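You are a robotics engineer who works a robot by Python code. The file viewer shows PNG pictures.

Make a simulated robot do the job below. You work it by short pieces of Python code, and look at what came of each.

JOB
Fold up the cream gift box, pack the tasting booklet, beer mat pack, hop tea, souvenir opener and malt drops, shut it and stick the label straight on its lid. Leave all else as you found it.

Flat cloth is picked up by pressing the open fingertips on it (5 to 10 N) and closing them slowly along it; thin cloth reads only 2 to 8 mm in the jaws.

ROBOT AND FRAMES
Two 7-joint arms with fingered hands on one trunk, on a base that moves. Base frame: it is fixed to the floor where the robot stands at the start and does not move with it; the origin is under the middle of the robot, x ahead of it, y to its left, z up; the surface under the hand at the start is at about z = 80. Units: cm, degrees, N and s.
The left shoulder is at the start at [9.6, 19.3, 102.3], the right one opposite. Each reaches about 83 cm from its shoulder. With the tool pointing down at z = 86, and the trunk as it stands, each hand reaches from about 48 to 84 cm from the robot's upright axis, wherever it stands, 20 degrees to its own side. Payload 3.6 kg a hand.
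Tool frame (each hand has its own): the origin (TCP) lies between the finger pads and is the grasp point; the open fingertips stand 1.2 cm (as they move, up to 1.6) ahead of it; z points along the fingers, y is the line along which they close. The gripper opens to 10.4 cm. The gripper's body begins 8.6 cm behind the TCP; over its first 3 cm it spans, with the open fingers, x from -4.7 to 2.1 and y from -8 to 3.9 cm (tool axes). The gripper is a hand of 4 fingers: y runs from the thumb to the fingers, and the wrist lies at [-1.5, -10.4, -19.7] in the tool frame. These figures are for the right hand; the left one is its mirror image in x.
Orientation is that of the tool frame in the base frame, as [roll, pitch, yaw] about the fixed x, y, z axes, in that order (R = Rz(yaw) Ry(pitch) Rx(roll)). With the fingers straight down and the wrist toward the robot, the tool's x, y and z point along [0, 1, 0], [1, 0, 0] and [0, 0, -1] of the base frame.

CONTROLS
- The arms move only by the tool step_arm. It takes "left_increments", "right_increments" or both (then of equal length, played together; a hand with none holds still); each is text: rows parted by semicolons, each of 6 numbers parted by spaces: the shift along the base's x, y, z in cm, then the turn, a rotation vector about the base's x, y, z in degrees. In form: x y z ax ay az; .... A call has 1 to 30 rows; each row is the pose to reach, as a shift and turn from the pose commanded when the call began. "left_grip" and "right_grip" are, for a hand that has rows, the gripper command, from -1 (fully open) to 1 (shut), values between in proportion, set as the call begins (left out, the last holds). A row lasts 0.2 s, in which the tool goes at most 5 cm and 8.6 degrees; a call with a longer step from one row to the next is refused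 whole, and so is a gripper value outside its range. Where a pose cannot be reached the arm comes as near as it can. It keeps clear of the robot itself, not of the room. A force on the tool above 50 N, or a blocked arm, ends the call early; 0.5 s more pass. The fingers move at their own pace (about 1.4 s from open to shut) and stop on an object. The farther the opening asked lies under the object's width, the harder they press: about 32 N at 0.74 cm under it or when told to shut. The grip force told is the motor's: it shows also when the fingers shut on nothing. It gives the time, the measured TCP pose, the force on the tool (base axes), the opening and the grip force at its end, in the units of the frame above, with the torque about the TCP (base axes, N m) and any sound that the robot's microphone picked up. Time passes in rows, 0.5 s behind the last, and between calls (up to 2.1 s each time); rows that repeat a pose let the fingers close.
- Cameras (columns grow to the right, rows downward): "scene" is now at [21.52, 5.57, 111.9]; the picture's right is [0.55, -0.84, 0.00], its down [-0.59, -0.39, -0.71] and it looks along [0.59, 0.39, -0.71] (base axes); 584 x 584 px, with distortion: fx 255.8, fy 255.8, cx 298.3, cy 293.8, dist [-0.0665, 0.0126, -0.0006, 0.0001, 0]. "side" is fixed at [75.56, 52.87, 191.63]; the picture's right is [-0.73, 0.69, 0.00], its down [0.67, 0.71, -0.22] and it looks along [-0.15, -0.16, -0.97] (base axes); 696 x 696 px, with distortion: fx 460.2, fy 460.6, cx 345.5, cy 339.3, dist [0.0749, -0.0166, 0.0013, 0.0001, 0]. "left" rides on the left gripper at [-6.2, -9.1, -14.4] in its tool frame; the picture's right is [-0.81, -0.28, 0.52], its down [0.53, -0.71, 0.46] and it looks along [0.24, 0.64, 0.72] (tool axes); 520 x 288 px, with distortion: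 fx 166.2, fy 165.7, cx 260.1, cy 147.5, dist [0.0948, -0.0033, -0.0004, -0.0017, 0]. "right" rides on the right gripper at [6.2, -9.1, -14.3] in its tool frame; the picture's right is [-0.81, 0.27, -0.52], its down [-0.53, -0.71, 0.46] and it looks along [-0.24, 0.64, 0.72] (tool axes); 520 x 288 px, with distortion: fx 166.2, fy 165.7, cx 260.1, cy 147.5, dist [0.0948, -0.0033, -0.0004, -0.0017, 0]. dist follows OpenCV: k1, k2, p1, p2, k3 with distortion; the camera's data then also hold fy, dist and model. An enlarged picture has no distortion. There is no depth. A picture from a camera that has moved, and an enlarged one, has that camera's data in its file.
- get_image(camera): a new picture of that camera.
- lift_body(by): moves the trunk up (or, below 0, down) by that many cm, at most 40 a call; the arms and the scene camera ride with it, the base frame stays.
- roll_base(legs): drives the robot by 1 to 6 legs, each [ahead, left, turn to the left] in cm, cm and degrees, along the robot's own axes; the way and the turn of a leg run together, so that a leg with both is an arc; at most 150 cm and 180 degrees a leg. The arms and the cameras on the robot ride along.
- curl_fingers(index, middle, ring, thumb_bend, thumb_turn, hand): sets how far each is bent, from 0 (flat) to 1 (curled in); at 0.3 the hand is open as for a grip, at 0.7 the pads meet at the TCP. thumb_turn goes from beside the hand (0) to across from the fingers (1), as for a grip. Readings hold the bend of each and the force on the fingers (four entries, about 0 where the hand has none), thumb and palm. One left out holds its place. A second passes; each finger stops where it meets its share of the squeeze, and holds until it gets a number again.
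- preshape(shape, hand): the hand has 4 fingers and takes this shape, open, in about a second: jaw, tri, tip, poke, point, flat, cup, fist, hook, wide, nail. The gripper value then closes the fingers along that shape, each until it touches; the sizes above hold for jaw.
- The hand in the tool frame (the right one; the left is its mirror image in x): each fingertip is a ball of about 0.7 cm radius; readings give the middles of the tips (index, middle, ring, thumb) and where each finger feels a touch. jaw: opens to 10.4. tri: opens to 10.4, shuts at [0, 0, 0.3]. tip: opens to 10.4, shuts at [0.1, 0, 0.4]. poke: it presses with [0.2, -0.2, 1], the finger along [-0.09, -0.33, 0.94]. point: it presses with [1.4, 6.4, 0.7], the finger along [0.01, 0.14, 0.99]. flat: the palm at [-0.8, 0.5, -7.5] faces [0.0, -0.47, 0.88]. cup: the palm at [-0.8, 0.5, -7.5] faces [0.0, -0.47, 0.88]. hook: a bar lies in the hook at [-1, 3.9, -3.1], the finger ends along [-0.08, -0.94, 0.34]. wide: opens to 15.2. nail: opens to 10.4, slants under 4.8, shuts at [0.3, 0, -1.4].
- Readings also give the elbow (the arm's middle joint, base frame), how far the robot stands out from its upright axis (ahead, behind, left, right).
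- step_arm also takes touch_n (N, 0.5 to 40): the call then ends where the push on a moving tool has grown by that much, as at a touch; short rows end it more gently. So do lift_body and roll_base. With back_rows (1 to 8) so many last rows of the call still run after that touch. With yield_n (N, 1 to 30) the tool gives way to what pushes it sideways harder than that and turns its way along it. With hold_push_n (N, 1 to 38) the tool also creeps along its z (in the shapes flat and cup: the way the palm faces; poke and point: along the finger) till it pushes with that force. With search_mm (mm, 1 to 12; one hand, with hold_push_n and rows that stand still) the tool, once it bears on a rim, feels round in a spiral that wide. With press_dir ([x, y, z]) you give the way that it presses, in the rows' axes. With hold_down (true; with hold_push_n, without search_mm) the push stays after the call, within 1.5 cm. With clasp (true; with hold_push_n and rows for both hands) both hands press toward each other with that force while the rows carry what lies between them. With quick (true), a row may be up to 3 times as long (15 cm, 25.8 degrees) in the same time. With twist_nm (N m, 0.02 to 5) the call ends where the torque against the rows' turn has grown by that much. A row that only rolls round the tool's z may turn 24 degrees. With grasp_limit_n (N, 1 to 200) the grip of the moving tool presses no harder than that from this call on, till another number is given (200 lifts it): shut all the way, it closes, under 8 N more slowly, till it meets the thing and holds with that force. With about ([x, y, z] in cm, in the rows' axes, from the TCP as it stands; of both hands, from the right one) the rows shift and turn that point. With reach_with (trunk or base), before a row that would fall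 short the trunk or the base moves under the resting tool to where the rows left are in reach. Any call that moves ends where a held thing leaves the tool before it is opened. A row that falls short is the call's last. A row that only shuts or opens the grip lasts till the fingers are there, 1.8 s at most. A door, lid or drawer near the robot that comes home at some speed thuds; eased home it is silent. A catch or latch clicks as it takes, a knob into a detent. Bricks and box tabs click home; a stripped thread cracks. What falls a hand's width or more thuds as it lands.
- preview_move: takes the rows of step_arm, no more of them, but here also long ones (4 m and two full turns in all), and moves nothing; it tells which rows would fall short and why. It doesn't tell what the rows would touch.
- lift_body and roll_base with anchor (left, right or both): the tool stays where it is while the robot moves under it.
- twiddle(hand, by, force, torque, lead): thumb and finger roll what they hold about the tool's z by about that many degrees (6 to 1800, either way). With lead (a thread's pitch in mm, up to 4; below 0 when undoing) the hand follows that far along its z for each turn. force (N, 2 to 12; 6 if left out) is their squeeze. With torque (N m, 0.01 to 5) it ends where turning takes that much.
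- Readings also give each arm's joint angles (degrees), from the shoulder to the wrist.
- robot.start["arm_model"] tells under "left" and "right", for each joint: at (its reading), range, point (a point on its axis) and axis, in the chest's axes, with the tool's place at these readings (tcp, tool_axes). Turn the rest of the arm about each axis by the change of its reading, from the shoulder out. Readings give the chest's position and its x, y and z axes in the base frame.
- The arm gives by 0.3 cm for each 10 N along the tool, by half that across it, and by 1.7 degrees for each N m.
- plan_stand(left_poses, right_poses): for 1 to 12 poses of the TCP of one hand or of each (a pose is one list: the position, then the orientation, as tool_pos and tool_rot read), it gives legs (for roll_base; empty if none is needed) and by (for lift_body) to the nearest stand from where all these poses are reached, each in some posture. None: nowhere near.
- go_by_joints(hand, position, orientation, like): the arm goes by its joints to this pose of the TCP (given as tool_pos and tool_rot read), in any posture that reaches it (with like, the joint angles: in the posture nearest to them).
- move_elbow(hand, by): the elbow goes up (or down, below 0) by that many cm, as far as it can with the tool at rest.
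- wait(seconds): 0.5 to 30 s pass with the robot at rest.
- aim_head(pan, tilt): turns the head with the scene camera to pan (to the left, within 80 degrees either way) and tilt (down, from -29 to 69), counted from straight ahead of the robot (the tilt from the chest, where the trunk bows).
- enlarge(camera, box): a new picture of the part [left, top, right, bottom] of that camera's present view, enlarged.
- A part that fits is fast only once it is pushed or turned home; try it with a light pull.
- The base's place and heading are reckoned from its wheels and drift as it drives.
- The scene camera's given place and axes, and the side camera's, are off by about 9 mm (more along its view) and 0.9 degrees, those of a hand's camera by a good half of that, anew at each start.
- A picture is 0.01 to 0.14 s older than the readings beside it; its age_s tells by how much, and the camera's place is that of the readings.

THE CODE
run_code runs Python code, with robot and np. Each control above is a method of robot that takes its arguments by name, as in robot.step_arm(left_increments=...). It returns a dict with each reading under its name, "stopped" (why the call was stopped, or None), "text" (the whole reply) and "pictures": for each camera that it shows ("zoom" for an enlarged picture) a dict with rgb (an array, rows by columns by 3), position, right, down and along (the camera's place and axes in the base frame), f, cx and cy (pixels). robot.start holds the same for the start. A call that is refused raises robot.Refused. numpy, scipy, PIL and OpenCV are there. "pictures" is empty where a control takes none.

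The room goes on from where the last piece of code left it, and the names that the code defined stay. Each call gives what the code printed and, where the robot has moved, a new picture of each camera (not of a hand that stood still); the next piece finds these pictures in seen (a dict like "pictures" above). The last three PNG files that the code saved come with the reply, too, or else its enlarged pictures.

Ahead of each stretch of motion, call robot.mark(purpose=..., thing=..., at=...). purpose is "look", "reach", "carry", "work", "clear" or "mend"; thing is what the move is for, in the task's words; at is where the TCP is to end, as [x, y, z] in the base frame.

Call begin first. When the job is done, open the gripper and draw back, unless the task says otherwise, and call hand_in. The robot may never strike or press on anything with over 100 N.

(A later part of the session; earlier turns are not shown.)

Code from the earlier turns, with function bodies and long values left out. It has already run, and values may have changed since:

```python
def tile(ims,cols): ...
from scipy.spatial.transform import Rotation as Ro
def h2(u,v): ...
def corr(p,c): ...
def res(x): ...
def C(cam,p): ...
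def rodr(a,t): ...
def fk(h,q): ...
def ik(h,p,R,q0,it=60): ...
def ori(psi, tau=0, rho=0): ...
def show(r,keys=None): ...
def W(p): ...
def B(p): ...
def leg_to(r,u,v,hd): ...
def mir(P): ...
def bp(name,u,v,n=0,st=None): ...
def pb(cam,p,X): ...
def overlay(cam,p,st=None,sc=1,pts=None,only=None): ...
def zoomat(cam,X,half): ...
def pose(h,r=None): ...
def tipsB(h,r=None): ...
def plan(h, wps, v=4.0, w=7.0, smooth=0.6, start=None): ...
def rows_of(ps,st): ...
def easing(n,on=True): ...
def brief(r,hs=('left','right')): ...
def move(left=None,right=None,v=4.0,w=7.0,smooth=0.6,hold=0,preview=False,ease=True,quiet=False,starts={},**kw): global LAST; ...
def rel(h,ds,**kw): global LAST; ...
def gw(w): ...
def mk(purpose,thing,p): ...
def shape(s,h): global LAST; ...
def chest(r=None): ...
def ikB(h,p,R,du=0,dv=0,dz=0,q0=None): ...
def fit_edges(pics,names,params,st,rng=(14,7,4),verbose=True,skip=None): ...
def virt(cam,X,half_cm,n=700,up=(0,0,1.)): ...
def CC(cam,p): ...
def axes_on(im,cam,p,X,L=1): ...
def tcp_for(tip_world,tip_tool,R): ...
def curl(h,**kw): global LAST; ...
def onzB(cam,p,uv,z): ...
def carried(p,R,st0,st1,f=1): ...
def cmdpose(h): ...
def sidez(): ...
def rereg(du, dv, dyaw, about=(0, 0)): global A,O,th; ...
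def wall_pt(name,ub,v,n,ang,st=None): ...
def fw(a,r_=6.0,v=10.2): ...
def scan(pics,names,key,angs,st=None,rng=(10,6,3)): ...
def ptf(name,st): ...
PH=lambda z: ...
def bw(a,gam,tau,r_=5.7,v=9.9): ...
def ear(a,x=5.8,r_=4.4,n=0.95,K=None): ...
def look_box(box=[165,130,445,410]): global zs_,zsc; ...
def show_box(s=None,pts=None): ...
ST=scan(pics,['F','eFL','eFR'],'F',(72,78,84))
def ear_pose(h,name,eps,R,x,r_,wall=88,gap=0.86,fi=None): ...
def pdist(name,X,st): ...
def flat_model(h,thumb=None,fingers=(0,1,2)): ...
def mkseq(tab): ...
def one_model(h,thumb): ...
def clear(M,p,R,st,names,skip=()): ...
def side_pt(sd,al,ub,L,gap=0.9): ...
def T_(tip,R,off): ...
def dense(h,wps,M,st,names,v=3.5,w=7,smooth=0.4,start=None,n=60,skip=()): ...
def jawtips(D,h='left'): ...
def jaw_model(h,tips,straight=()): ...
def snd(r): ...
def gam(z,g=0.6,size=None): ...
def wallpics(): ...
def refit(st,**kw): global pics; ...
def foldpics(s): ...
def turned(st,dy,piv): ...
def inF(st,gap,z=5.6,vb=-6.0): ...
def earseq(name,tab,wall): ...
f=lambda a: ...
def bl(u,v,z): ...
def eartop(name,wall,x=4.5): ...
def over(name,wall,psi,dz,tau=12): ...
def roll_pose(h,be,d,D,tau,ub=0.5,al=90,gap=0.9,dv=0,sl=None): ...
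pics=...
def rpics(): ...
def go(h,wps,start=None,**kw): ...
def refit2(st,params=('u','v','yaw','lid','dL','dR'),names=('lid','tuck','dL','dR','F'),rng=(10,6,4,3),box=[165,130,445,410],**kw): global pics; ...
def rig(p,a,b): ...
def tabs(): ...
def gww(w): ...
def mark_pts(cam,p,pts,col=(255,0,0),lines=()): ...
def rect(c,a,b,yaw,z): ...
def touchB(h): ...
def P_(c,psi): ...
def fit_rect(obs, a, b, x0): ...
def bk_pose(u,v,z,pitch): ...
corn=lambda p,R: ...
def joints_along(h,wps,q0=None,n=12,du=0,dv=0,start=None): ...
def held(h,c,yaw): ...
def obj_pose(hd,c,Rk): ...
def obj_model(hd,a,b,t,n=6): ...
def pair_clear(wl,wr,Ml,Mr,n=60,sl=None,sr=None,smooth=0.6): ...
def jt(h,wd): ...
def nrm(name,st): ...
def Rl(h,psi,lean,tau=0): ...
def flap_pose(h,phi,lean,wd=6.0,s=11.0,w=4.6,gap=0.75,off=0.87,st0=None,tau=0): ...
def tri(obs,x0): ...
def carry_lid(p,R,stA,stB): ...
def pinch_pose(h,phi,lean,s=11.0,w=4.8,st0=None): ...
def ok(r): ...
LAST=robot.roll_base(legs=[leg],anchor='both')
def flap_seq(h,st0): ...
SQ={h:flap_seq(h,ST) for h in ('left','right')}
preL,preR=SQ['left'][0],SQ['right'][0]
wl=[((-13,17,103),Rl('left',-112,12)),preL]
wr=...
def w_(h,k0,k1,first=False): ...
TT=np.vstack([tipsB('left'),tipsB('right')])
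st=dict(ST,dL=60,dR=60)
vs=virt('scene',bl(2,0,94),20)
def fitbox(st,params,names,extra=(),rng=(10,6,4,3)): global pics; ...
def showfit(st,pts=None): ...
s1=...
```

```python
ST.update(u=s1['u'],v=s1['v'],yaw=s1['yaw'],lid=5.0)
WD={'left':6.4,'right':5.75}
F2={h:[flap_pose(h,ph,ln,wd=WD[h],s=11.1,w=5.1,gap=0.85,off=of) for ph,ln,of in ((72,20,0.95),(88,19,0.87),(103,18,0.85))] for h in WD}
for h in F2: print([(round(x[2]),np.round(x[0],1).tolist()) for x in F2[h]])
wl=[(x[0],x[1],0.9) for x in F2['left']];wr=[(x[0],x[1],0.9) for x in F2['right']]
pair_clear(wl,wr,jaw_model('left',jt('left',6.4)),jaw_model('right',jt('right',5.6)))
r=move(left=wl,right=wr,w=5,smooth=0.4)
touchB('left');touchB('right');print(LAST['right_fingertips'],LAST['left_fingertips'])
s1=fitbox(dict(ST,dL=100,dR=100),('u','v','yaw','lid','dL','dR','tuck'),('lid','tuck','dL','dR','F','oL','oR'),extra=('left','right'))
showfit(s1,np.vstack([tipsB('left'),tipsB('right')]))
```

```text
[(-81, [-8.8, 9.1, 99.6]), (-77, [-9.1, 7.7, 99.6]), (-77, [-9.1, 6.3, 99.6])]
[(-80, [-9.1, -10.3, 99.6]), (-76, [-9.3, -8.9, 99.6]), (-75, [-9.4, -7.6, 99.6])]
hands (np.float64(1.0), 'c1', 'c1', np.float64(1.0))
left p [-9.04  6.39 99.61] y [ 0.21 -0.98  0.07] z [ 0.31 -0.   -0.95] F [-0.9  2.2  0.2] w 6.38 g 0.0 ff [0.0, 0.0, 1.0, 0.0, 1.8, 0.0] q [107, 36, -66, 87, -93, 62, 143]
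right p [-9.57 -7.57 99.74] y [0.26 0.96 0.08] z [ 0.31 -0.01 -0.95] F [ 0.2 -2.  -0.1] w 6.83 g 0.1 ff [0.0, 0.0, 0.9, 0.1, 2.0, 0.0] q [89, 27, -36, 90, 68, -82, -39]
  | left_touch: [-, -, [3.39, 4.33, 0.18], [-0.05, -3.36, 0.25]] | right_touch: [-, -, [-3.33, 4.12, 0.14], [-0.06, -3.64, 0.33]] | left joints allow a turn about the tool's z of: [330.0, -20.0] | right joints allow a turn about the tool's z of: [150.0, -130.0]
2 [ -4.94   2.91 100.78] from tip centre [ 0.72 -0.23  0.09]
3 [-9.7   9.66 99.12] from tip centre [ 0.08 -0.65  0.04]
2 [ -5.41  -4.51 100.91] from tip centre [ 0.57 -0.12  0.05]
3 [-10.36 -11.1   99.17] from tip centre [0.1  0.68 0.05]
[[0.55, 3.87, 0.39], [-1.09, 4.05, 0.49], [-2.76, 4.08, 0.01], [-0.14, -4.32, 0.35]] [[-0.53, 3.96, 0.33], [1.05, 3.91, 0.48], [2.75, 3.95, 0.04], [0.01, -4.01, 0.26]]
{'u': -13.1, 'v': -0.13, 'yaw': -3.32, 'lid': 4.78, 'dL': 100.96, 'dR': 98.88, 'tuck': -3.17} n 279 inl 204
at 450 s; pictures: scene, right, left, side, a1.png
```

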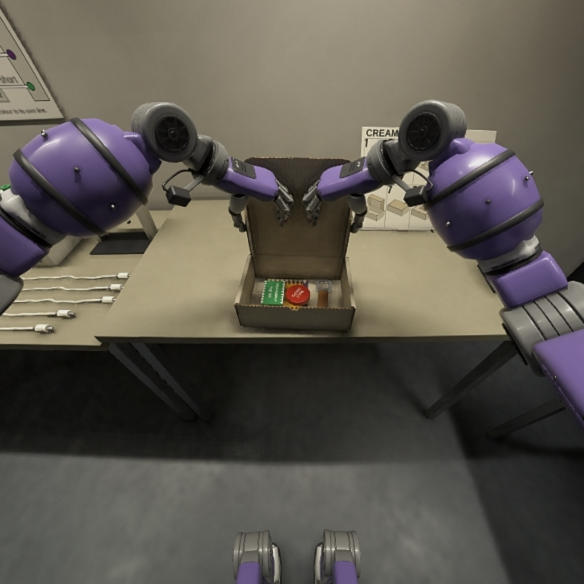

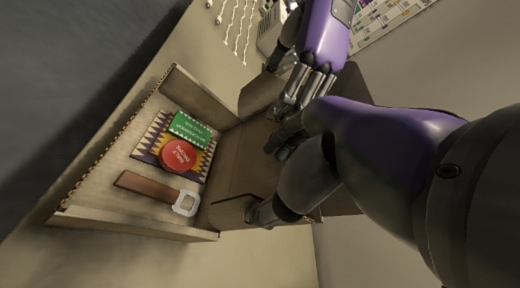

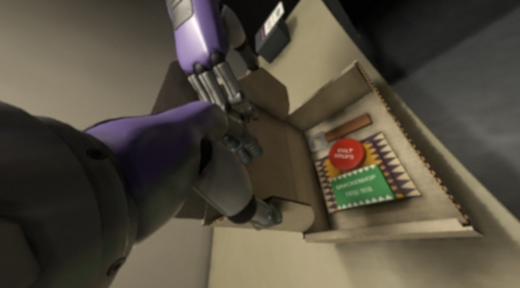

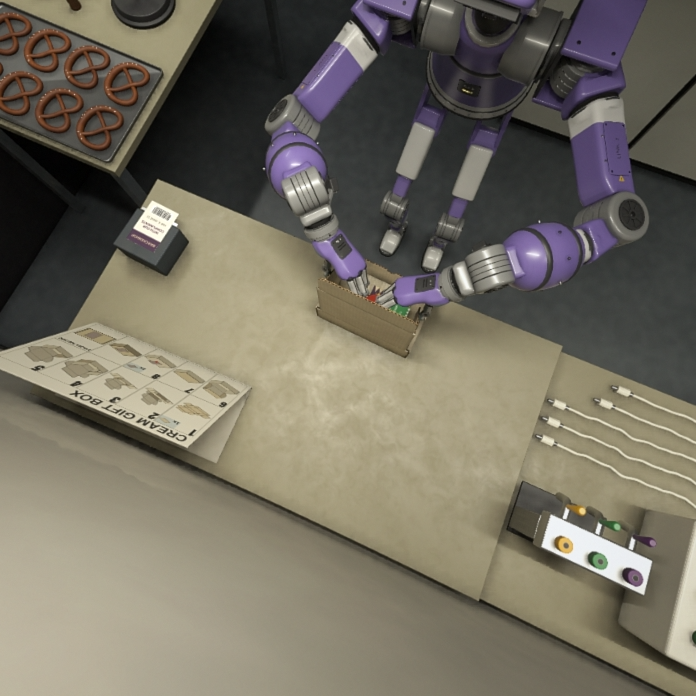

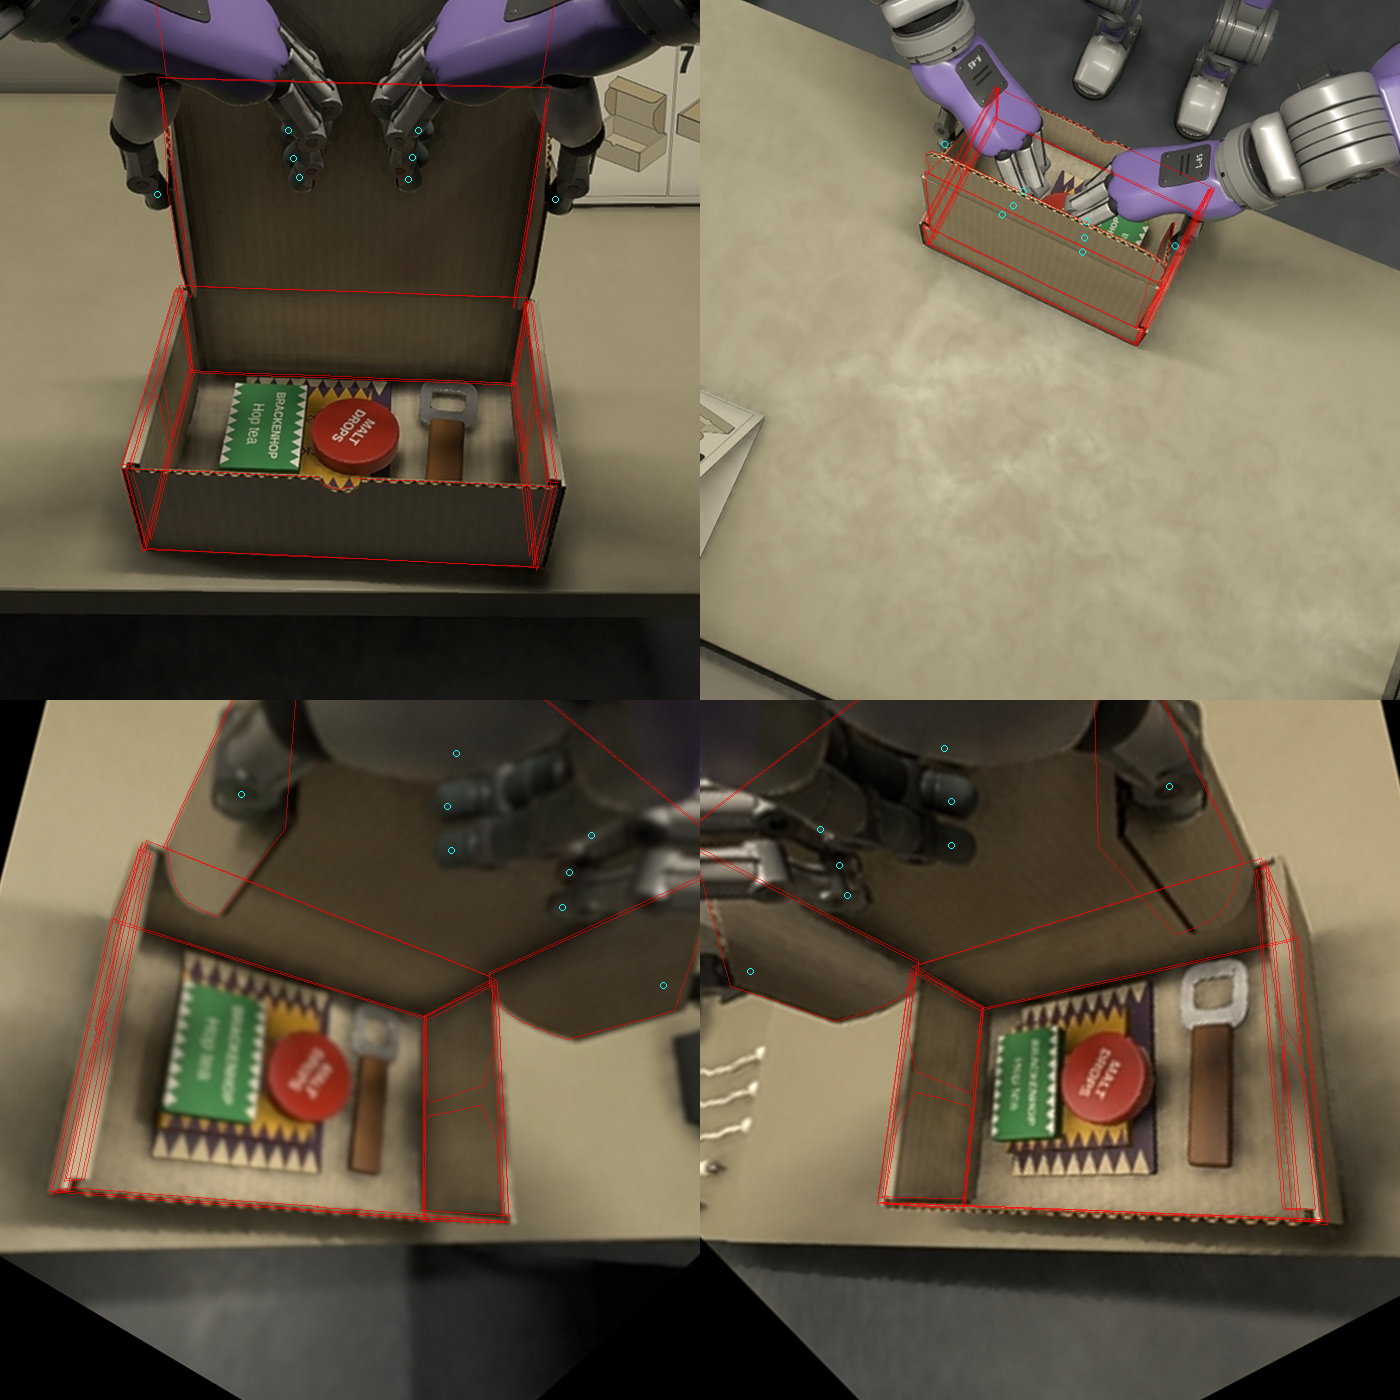

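```python
ST.update(u=-13.1,v=-0.22,yaw=-3.1,lid=4.8)
PN={h:pinch_pose(h,102,15,s=11.0,w=5.0) for h in ('left','right')}
for h in PN: print(np.round(PN[h][0],2),np.round(pose(h)[0],2),np.degrees(Ro.from_matrix(PN[h][1]@pose(h)[1].T).magnitude()))
r=move(left=[(PN['left'][0],PN['left'][1],0.85)],right=[(PN['right'][0],PN['right'][1],0.85)],left_grip=1,right_grip=1,grasp_limit_n=8,ease=False,hold=2)
touchB('left');touchB('right')
s1=fitbox(dict(ST,dL=102,dR=102),('u','v','yaw','lid','dL','dR','tuck'),('lid','tuck','dL','dR','F','oL','oR'),extra=('left','right'))
showfit(s1,np.vstack([tipsB('left'),tipsB('right')]))
```

```text
[-9.64  9.55 99.32] [-9.04  6.39 99.61] 4.96755794441266
[-10.71 -10.31  99.32] [-9.57 -7.57 99.74] 4.060612034053161
left p [-9.66  9.57 99.14] y [ 0.16 -0.99  0.01] z [ 0.28  0.03 -0.96] F [-0.1 -0.1 -0.2] w 3.39 g 0.0 ff [0.1, 0.0, 0.0, 0.0, 0.1, 0.1] q [107, 38, -66, 85, -89, 67, 136]
right p [-10.79 -10.46  99.21] y [0.26 0.96 0.01] z [ 0.28 -0.07 -0.96] F [ 0.2  0.1 -0.1] w 3.61 g 0.2 ff [0.0, 0.0, 0.0, 0.0, 0.5, 0.1] q [89, 30, -36, 92, 69, -85, -39]
  | left_mean force: [0.02, 0.24, -0.02] | right_mean force: [0.38, -0.4, 0.07] | right_touch: [-, -, -, [0.32, -3.37, 0.06]] | left joints allow a turn about the tool's z of: [320.0, -20.0] | right joints allow a turn about the tool's z of: [110.0, -140.0]
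3 [-11.95 -13.63  99.02] from tip centre [-0.3   0.69  0.17]
{'u': -13.09, 'v': -0.19, 'yaw': -3.71, 'lid': 6.73, 'dL': 99.67, 'dR': 99.34, 'tuck': -2.93} n 254 inl 192
at 453 s; pictures: scene, right, left, side, a1.png
```

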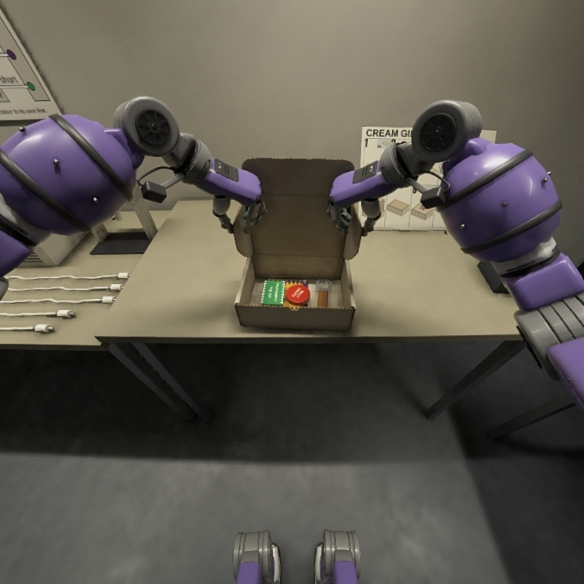

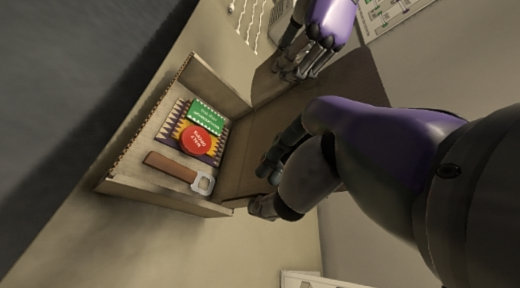

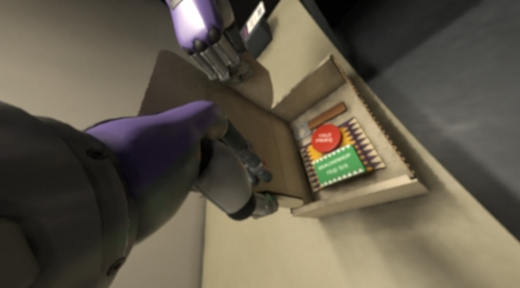

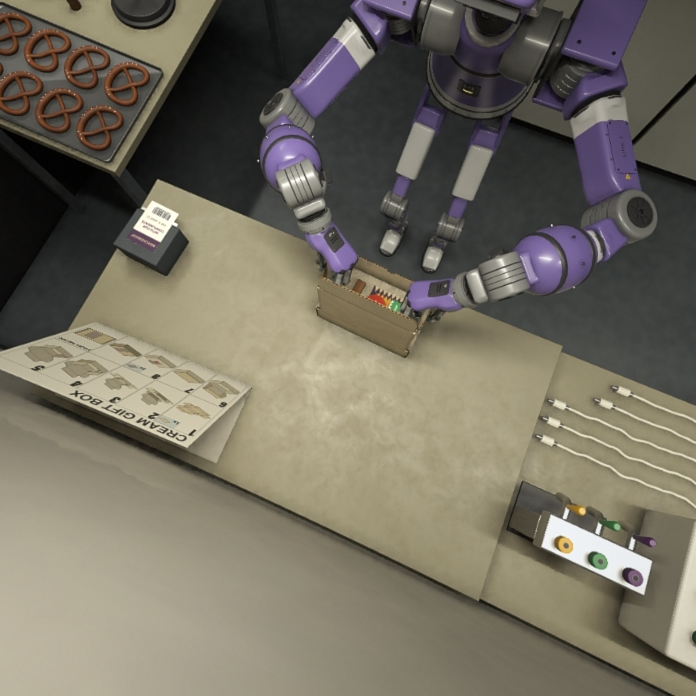

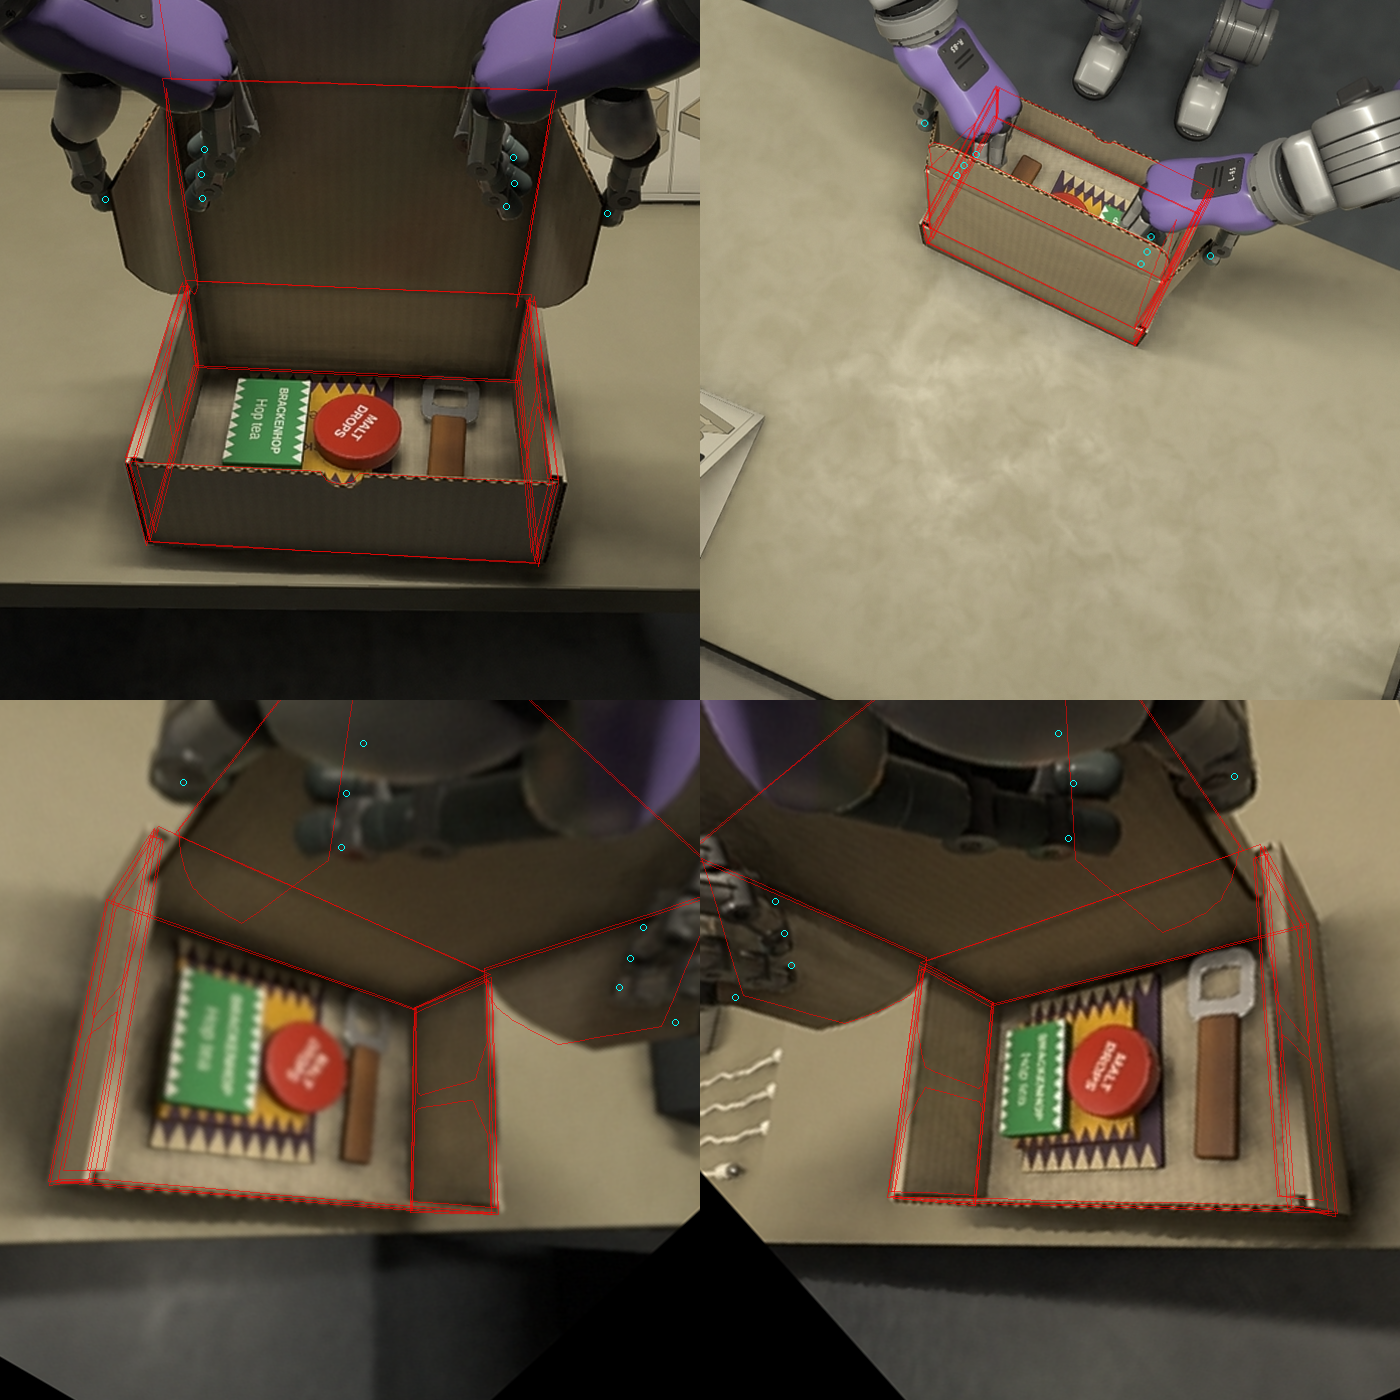

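```python
print(LAST['left_fingertips'],LAST['right_fingertips'])
r=move(left=[(PN['left'][0],PN['left'][1],1)],right=[(PN['right'][0],PN['right'][1],1)],left_grip=1,right_grip=1,ease=False,hold=3)
print(LAST['left_fingertips'],LAST['right_fingertips'])
touchB('left');touchB('right')
s1=fitbox(dict(ST,dL=102,dR=102),('u','v','yaw','lid','dL','dR','tuck'),('lid','tuck','dL','dR','F','oL','oR'),extra=('left','right'))
showfit(s1,np.vstack([tipsB('left'),tipsB('right')]))
```

```text
[[-0.6, 1.46, 0.41], [1.1, 1.52, 0.33], [2.7, 1.86, 0.01], [-0.05, -3.9, 0.32]] [[0.57, 1.46, 0.35], [-1.15, 1.34, 0.38], [-2.66, 1.69, -0.01], [-0.08, -3.96, 0.35]]
left p [-9.62  9.47 99.38] y [ 0.15 -0.99  0.  ] z [ 0.28  0.04 -0.96] F [ 0.4  0.  -1.4] w 0.13 g 7.9 ff [2.2, 2.0, 1.5, 0.1, 5.7, 0.0] q [108, 38, -66, 85, -90, 67, 137]
right p [-10.62 -10.25  99.34] y [0.26 0.97 0.01] z [ 0.28 -0.07 -0.96] F [0.4 0.4 0.6] w 0.12 g 8.3 ff [2.3, 2.0, 1.7, 0.0, 5.8, 0.0] q [90, 29, -36, 91, 69, -85, -39]
  | left_mean force: [-0.2, 0.04, -1.31] | left_touch: [[-0.41, -1.09, 0.14], [1.13, -0.79, 0.38], [2.92, -0.38, 0.04], [-0.23, -1.41, 0.19]] | right_mean force: [0.21, -0.14, 0.19] | right_touch: [[0.45, -1.08, 0.12], [-1.2, -0.84, 0.25], [-2.91, -0.4, 0.16], [0.23, -1.25, 0.19]] | left joints allow a turn about the tool's z of: [320.0, -20.0] | right joints allow a turn about the tool's z of: [110.0, -140.0]
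[[-0.49, -0.65, 0.07], [1.06, -0.14, 0.25], [2.73, 0.12, 0.14], [0.01, -1.95, 0.17]] [[0.62, -0.55, 0.08], [-1.07, -0.25, 0.25], [-2.78, 0.11, 0.17], [0.05, -1.99, 0.26]]
0 [-10.14  10.5   99.13] from tip centre [ 0.03  0.45 -0.05]
1 [-8.57 10.44 99.34] from tip centre [ 0.    0.66 -0.11]
2 [ -6.9   10.28 100.17] from tip centre [0.07 0.52 0.15]
3 [-10.    10.84  99.13] from tip centre [-0.14 -0.57 -0.09]
0 [-11.28 -11.19  99.09] from tip centre [ 0.03 -0.56  0.01]
1 [ -9.66 -11.38  99.44] from tip centre [-0.03 -0.6   0.03]
2 [ -7.98 -11.37 100.01] from tip centre [-0.01 -0.52  0.04]
3 [-11.1  -11.41  99.08] from tip centre [0.01 0.76 0.02]
{'u': -13.01, 'v': 0.06, 'yaw': -3.17, 'lid': 7.33, 'dL': 106.85, 'dR': 98.77, 'tuck': -14.15} n 251 inl 190
at 454 s; pictures: scene, right, left, side, a1.png
```

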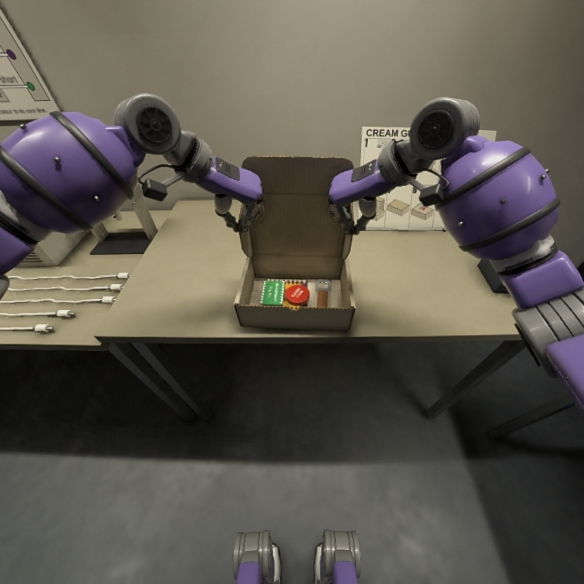

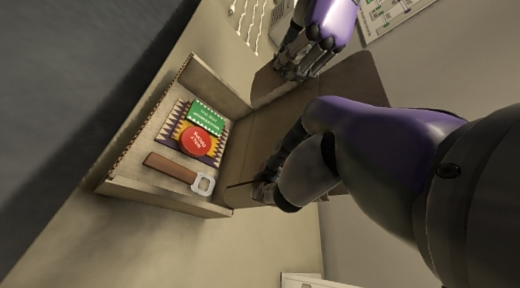

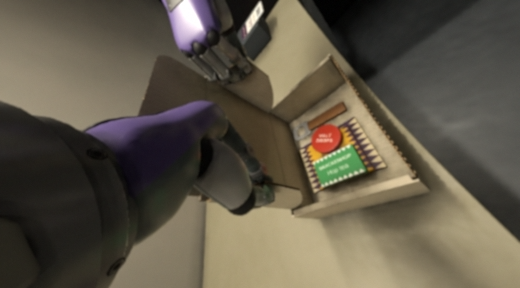

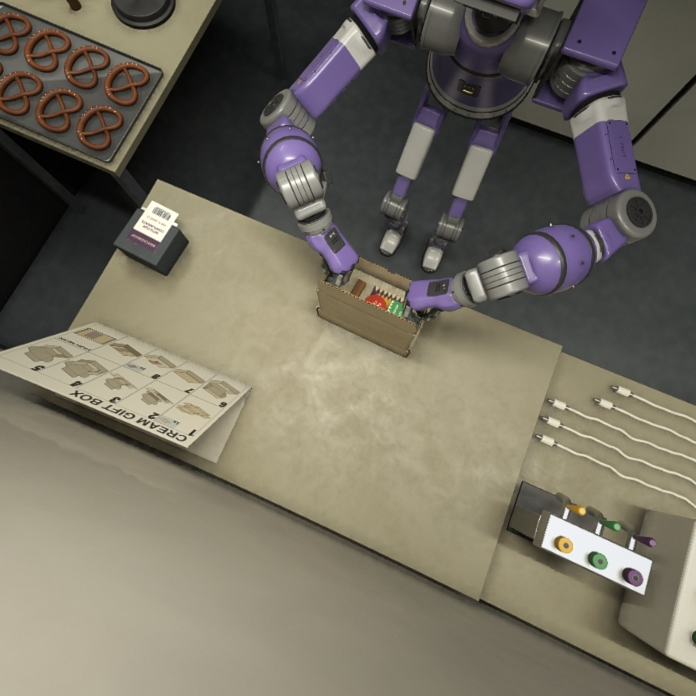

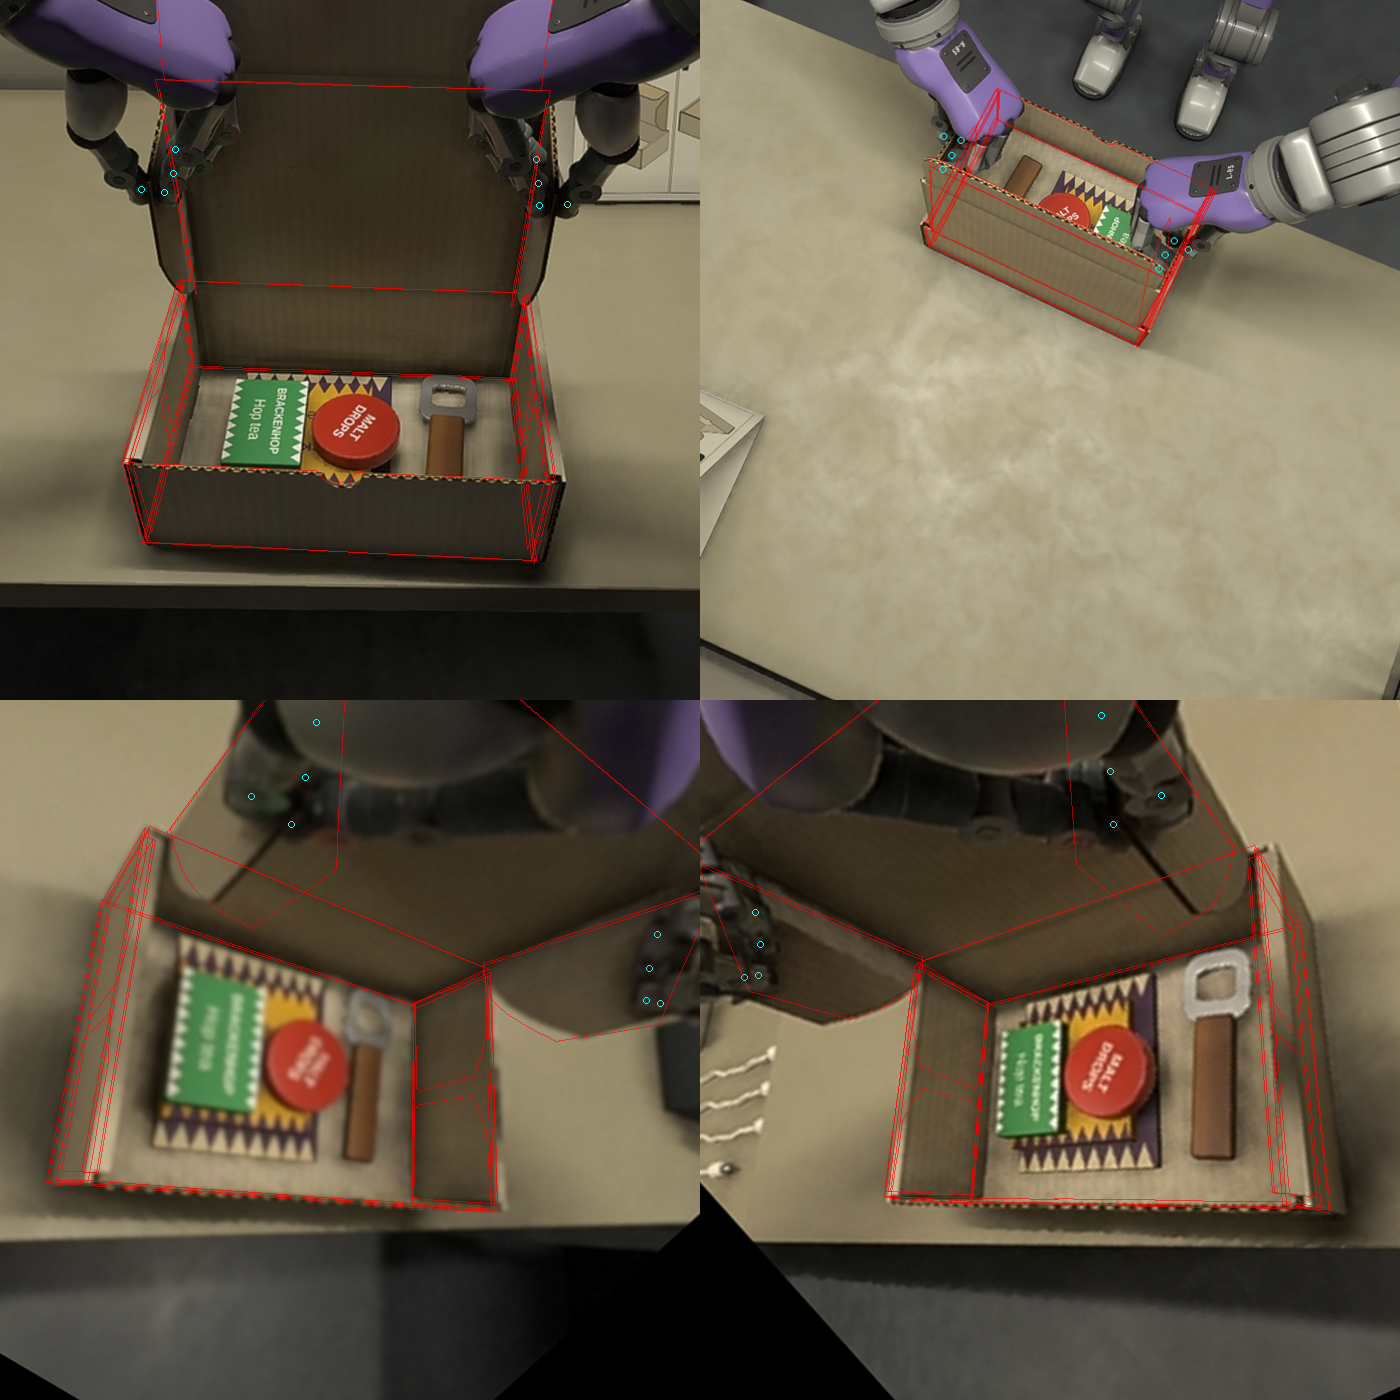

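```python
ST.update(u=-13.05,v=-0.22,yaw=-3.3,lid=6.0,dL=89,dR=90.5,tuck=0)
def carry_pan(nm,p,R,stA,stB):
    Ra,ta=ptf(nm,stA);Rb_,tb=ptf(nm,stB);Q=Rb_@Ra.T;return Q@(p-ta)+tb,Q@R
SW={}
for h,nm in (('left','dL'),('right','dR')):
    p,R=pose(h);SW[h]=[(*carry_pan(nm,p,R,ST,dict(ST,lid=l,dL=f,dR=f)),1.0) for l,f in ((9,96),(14,102),(22,102),(30,102),(38,101),(46,100),(54,99))]
    print(h,np.round(SW[h][-1][0],1),clear(jaw_model(h,LAST[h+'_fingertips']),*SW[h][-1][:2],dict(ST,lid=54,dL=99,dR=99),['sL','sR','F','lid','tuck']))
pv=move(left=SW['left'],right=SW['right'],w=5,smooth=0.3,preview=True)
if 'every row is in reach' in pv['text']:
    mk('work','lid',SW['right'][-1][0])
    r=move(left=SW['left'][:4],right=SW['right'][:4],w=5,smooth=0.3,touch_n=9)
    s1=fitbox(dict(ST,lid=30,dL=102,dR=102),('u','v','yaw','lid'),('lid','tuck','dL','dR','F','oL','oR'),extra=('left','right'))
    showfit(s1,np.vstack([tipsB('left'),tipsB('right')]))
```

```text
left [-16.1   9.   91.9] {'sL': '2.0 thumb', 'sR': '16.9 c0', 'F': '3.1 thumb', 'lid': '0.0 c2', 'tuck': '0.2 c2'}
right [-17.   -9.2  91.9] {'sL': '16.9 c0', 'sR': '2.0 thumb', 'F': '3.2 thumb', 'lid': '-0.0 c2', 'tuck': '0.2 c2'}
13 rows: every row is in reach
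left fingertips at the last pose, as now bent (base frame): [[39.2, 42.6, 91.3], [40.0, 43.1, 92.7], [40.4, 43.5, 94.2], [38.7, 43.9, 91.3]]
right fingertips at the last pose, as now bent (base frame): [[46.0, 24.9, 91.1], [46.9, 25.0, 92.6], [47.5, 25.0, 94.2], [46.5, 23.6, 91.1]]
left p [-13.48   8.6   96.46] y [ 0.33 -0.93  0.18] z [ 0.64  0.07 -0.77] F [-0.3  0.1  2.9] w 0.15 g 8.2 ff [2.7, 2.6, 1.6, 0.0, 6.6, 0.1] q [89, 49, -63, 119, -138, 50, 172]
right p [-14.48  -9.09  96.35] y [0.4  0.9  0.17] z [ 0.63 -0.13 -0.77] F [-2.   1.1  2.2] w 0.17 g 7.9 ff [1.5, 2.7, 3.0, 0.0, 6.2, 0.1] q [70, 38, -38, 123, 37, -67, -19]
  | left_touch: [[-0.39, -1.09, 0.17], [1.13, -0.84, 0.34], [2.86, -0.43, 0.16], [-0.23, -1.4, 0.21]] | right_touch: [[0.4, -0.99, 0.16], [-1.2, -0.71, 0.19], [-2.87, -0.27, 0.21], [0.21, -1.31, 0.22]] | left joints allow a turn about the tool's z of: [290.0, -20.0] | right joints allow a turn about the tool's z of: [120.0, -230.0]
{'u': -13.18, 'v': -0.23, 'yaw': -2.67, 'lid': 28.01} n 203 inl 145
at 457 s; pictures: scene, right, left, side, a1.png
```

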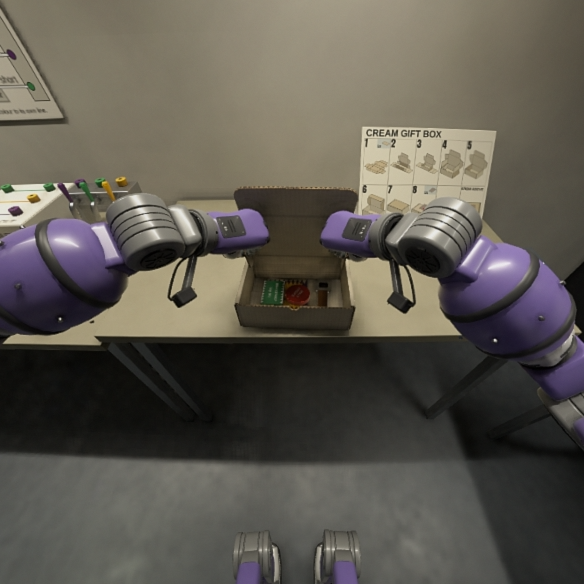

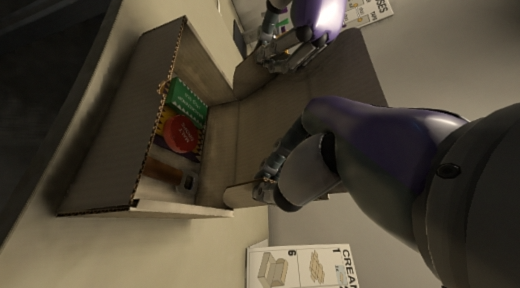

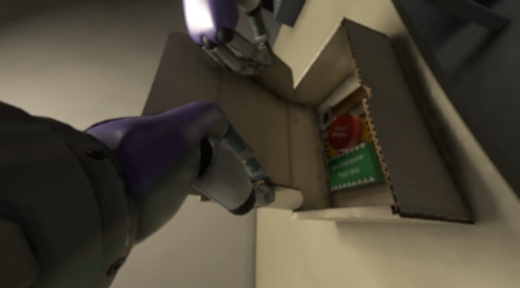

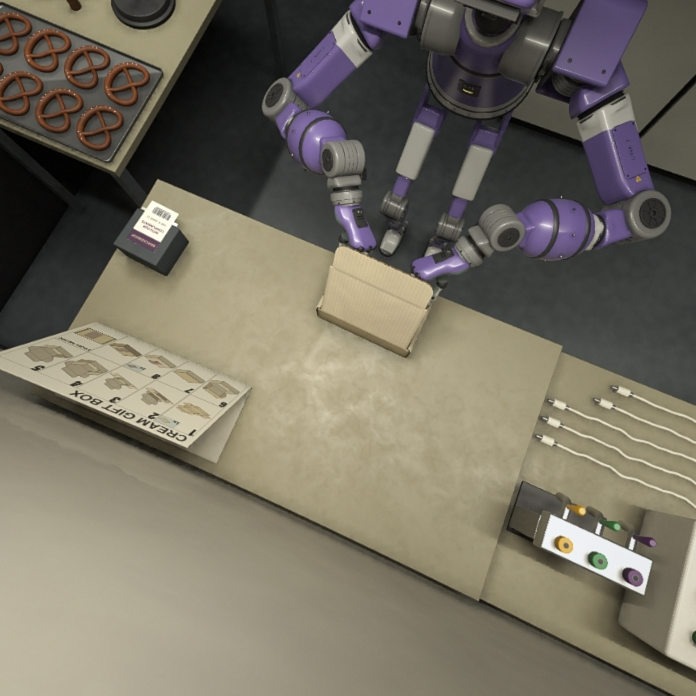

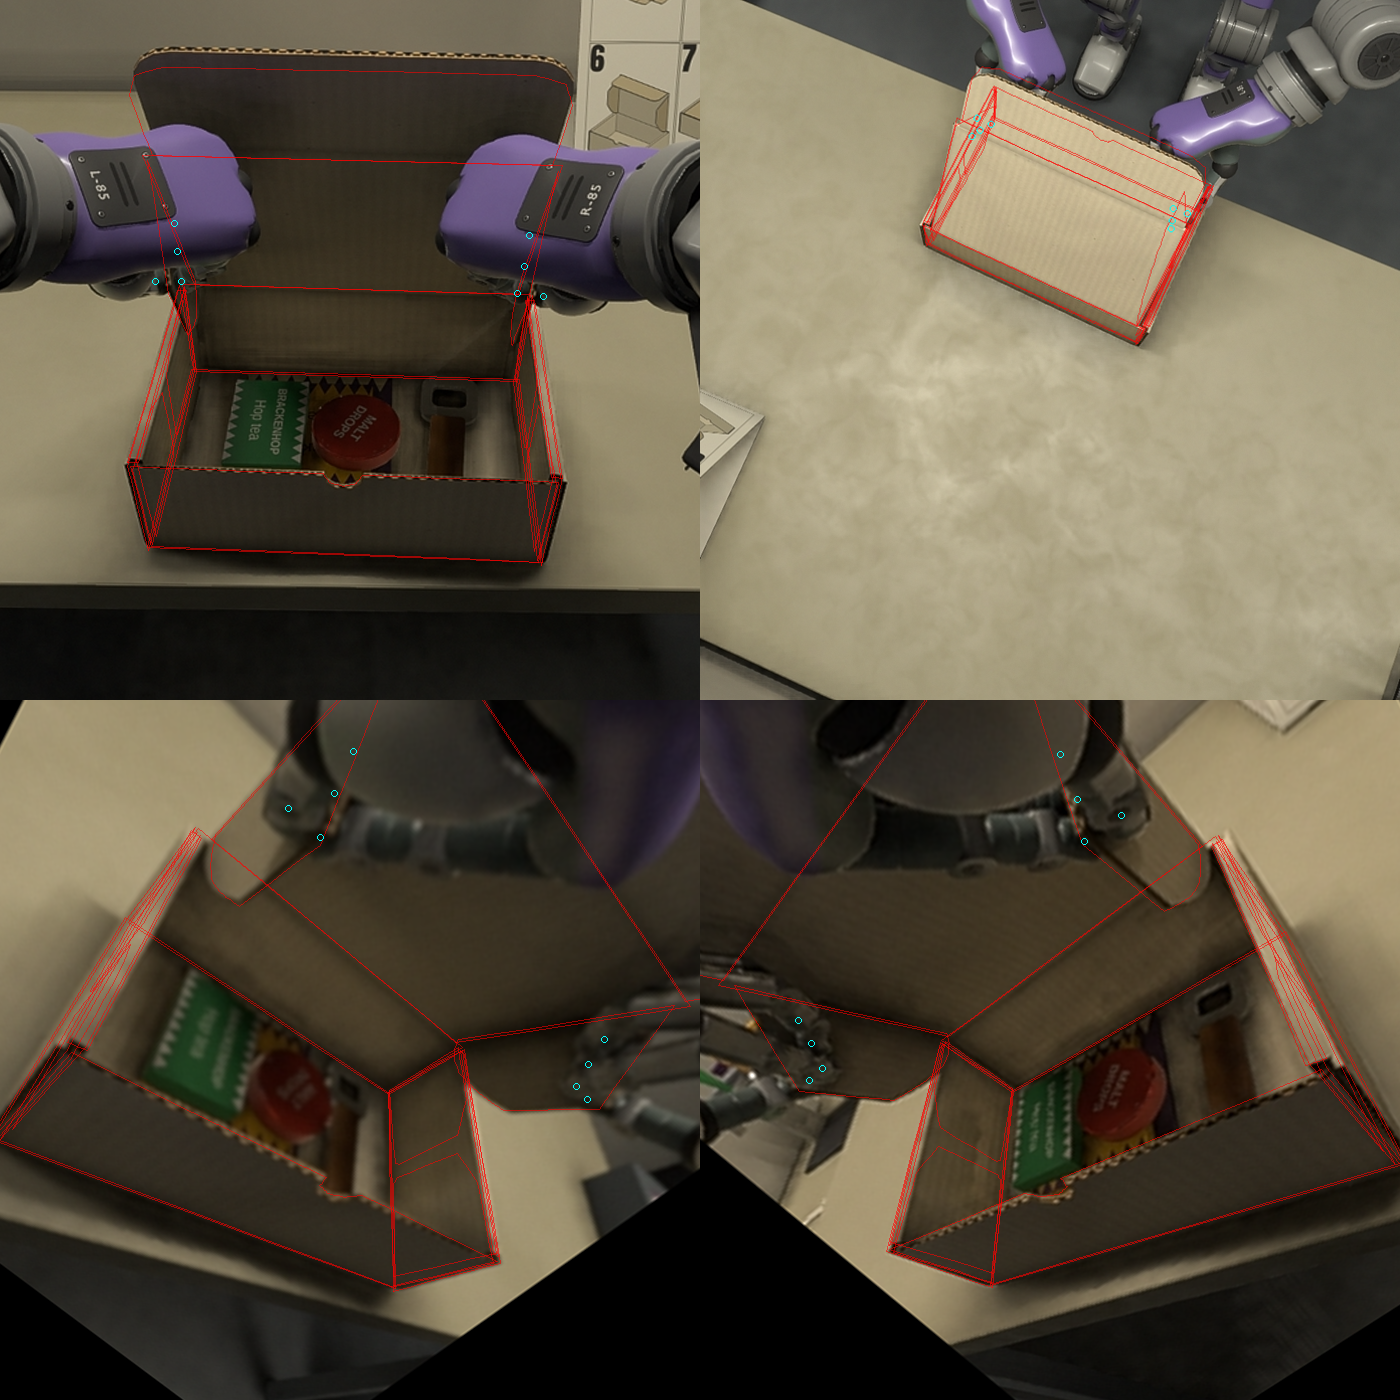

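```python
joints_along('left',SW['left'][4:],n=6)
joints_along('right',SW['right'][4:],n=6)
pv=move(left=SW['left'][4:],right=SW['right'][4:],w=5,smooth=0.3,preview=True)
```

```text
[-13.5   8.6  96.5] [60, 21, -19, 120, -143, 77, 138] 0.0 21
[-14.1   8.7  95.6] [53, 18, -16, 122, -146, 73, 132] 0.0 18
[-14.7   8.8  94.7] [47, 14, -12, 125, -148, 69, 124] 0.0 16
[-15.2   8.9  93.8] [41, 10, -9, 126, -149, 65, 114] 0.0 15
[-15.7   9.   92.8] [35, 5, -6, 126, -147, 59, 104] 0.0 17
[-16.1   9.   91.9] [30, 3, -4, 126, -143, 53, 94] 0.0 18
[-14.5  -9.1  96.3] [71, 40, -41, 123, 37, -65, -17] 0.0 21
[-15.1  -9.1  95.5] [67, 42, -42, 126, 30, -60, -15] 0.0 18
[-15.7  -9.1  94.7] [63, 44, -43, 128, 22, -55, -15] 0.0 16
[-16.2  -9.2  93.8] [58, 44, -43, 129, 14, -50, -14] 0.0 15
[-16.6  -9.2  92.8] [53, 44, -42, 129, 6, -45, -14] 0.0 15
[-17.   -9.2  91.9] [47, 44, -41, 129, -3, -40, -13] 0.0 15
7 rows: every row is in reach
left fingertips at the last pose, as now bent (base frame): [[39.3, 42.6, 91.2], [40.0, 43.2, 92.6], [40.4, 43.6, 94.1], [38.7, 43.9, 91.2]]
right fingertips at the last pose, as now bent (base frame): [[46.1, 25.0, 91.3], [47.0, 25.0, 92.6], [47.6, 25.0, 94.3], [46.7, 23.7, 91.3]]
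at 457 s; pictures: scene, side
```

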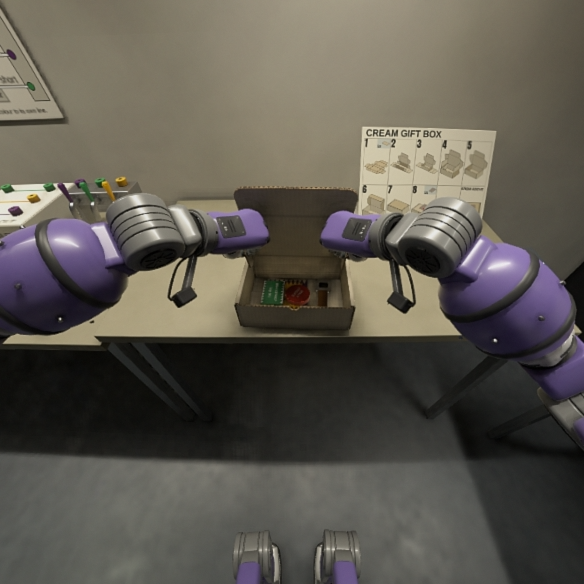

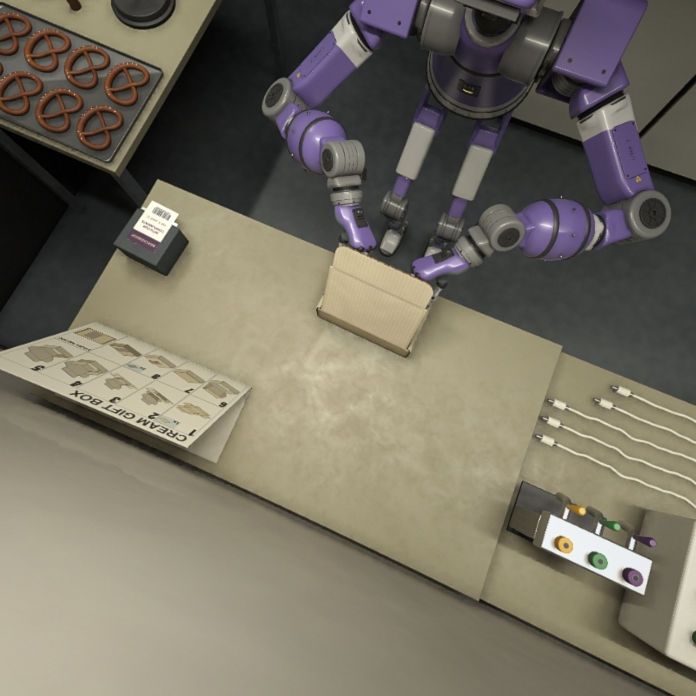

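```python
r=move(left=SW['left'][4:],right=SW['right'][4:],w=5,smooth=0.3,touch_n=10)
print(np.round(B(r['left_elbow']),1),np.round(B(r['right_elbow']),1))
s1=fitbox(dict(ST,lid=52,dL=99,dR=99,tuck=-8),('u','v','yaw','lid','tuck'),('lid','tuck','dL','dR','F','oL','oR'),extra=('left','right'))
showfit(s1,np.vstack([tipsB('left'),tipsB('right')]))
```

```text
left p [-16.2    9.07  91.95] y [ 0.18 -0.94  0.28] z [ 0.89  0.04 -0.45] F [ 0.  -1.7  0.5] w 0.15 g 8.1 ff [1.4, 3.3, 2.8, 0.1, 6.3, 0.1] q [42, 38, -31, 126, -164, 34, 145]
right p [-16.93  -9.17  91.81] y [0.28 0.92 0.26] z [ 0.89 -0.14 -0.44] F [0.8 0.4 3.8] w 0.07 g 8.6 ff [3.2, 2.1, 2.3, 0.1, 7.0, 0.0] q [44, 40, -37, 128, 0, -40, -20]
  | left_touch: [[-0.38, -1.08, 0.11], [1.1, -0.7, 0.33], [2.95, -0.26, 0.21], [-0.13, -1.3, 0.16]] | right_touch: [[0.39, -1.12, 0.1], [-1.18, -0.66, 0.48], [-2.9, -0.4, 0.12], [0.13, -1.42, 0.2]] | left joints allow a turn about the tool's z of: [230.0, -50.0] | right joints allow a turn about the tool's z of: [50.0, -230.0]
[-55.4  37.6  90.8] [-54.9 -38.3  91.8]
{'u': -12.93, 'v': -0.21, 'yaw': -3.85, 'lid': 52.04, 'tuck': -7.13} n 211 inl 151
at 460 s; pictures: scene, right, left, side, a1.png
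```

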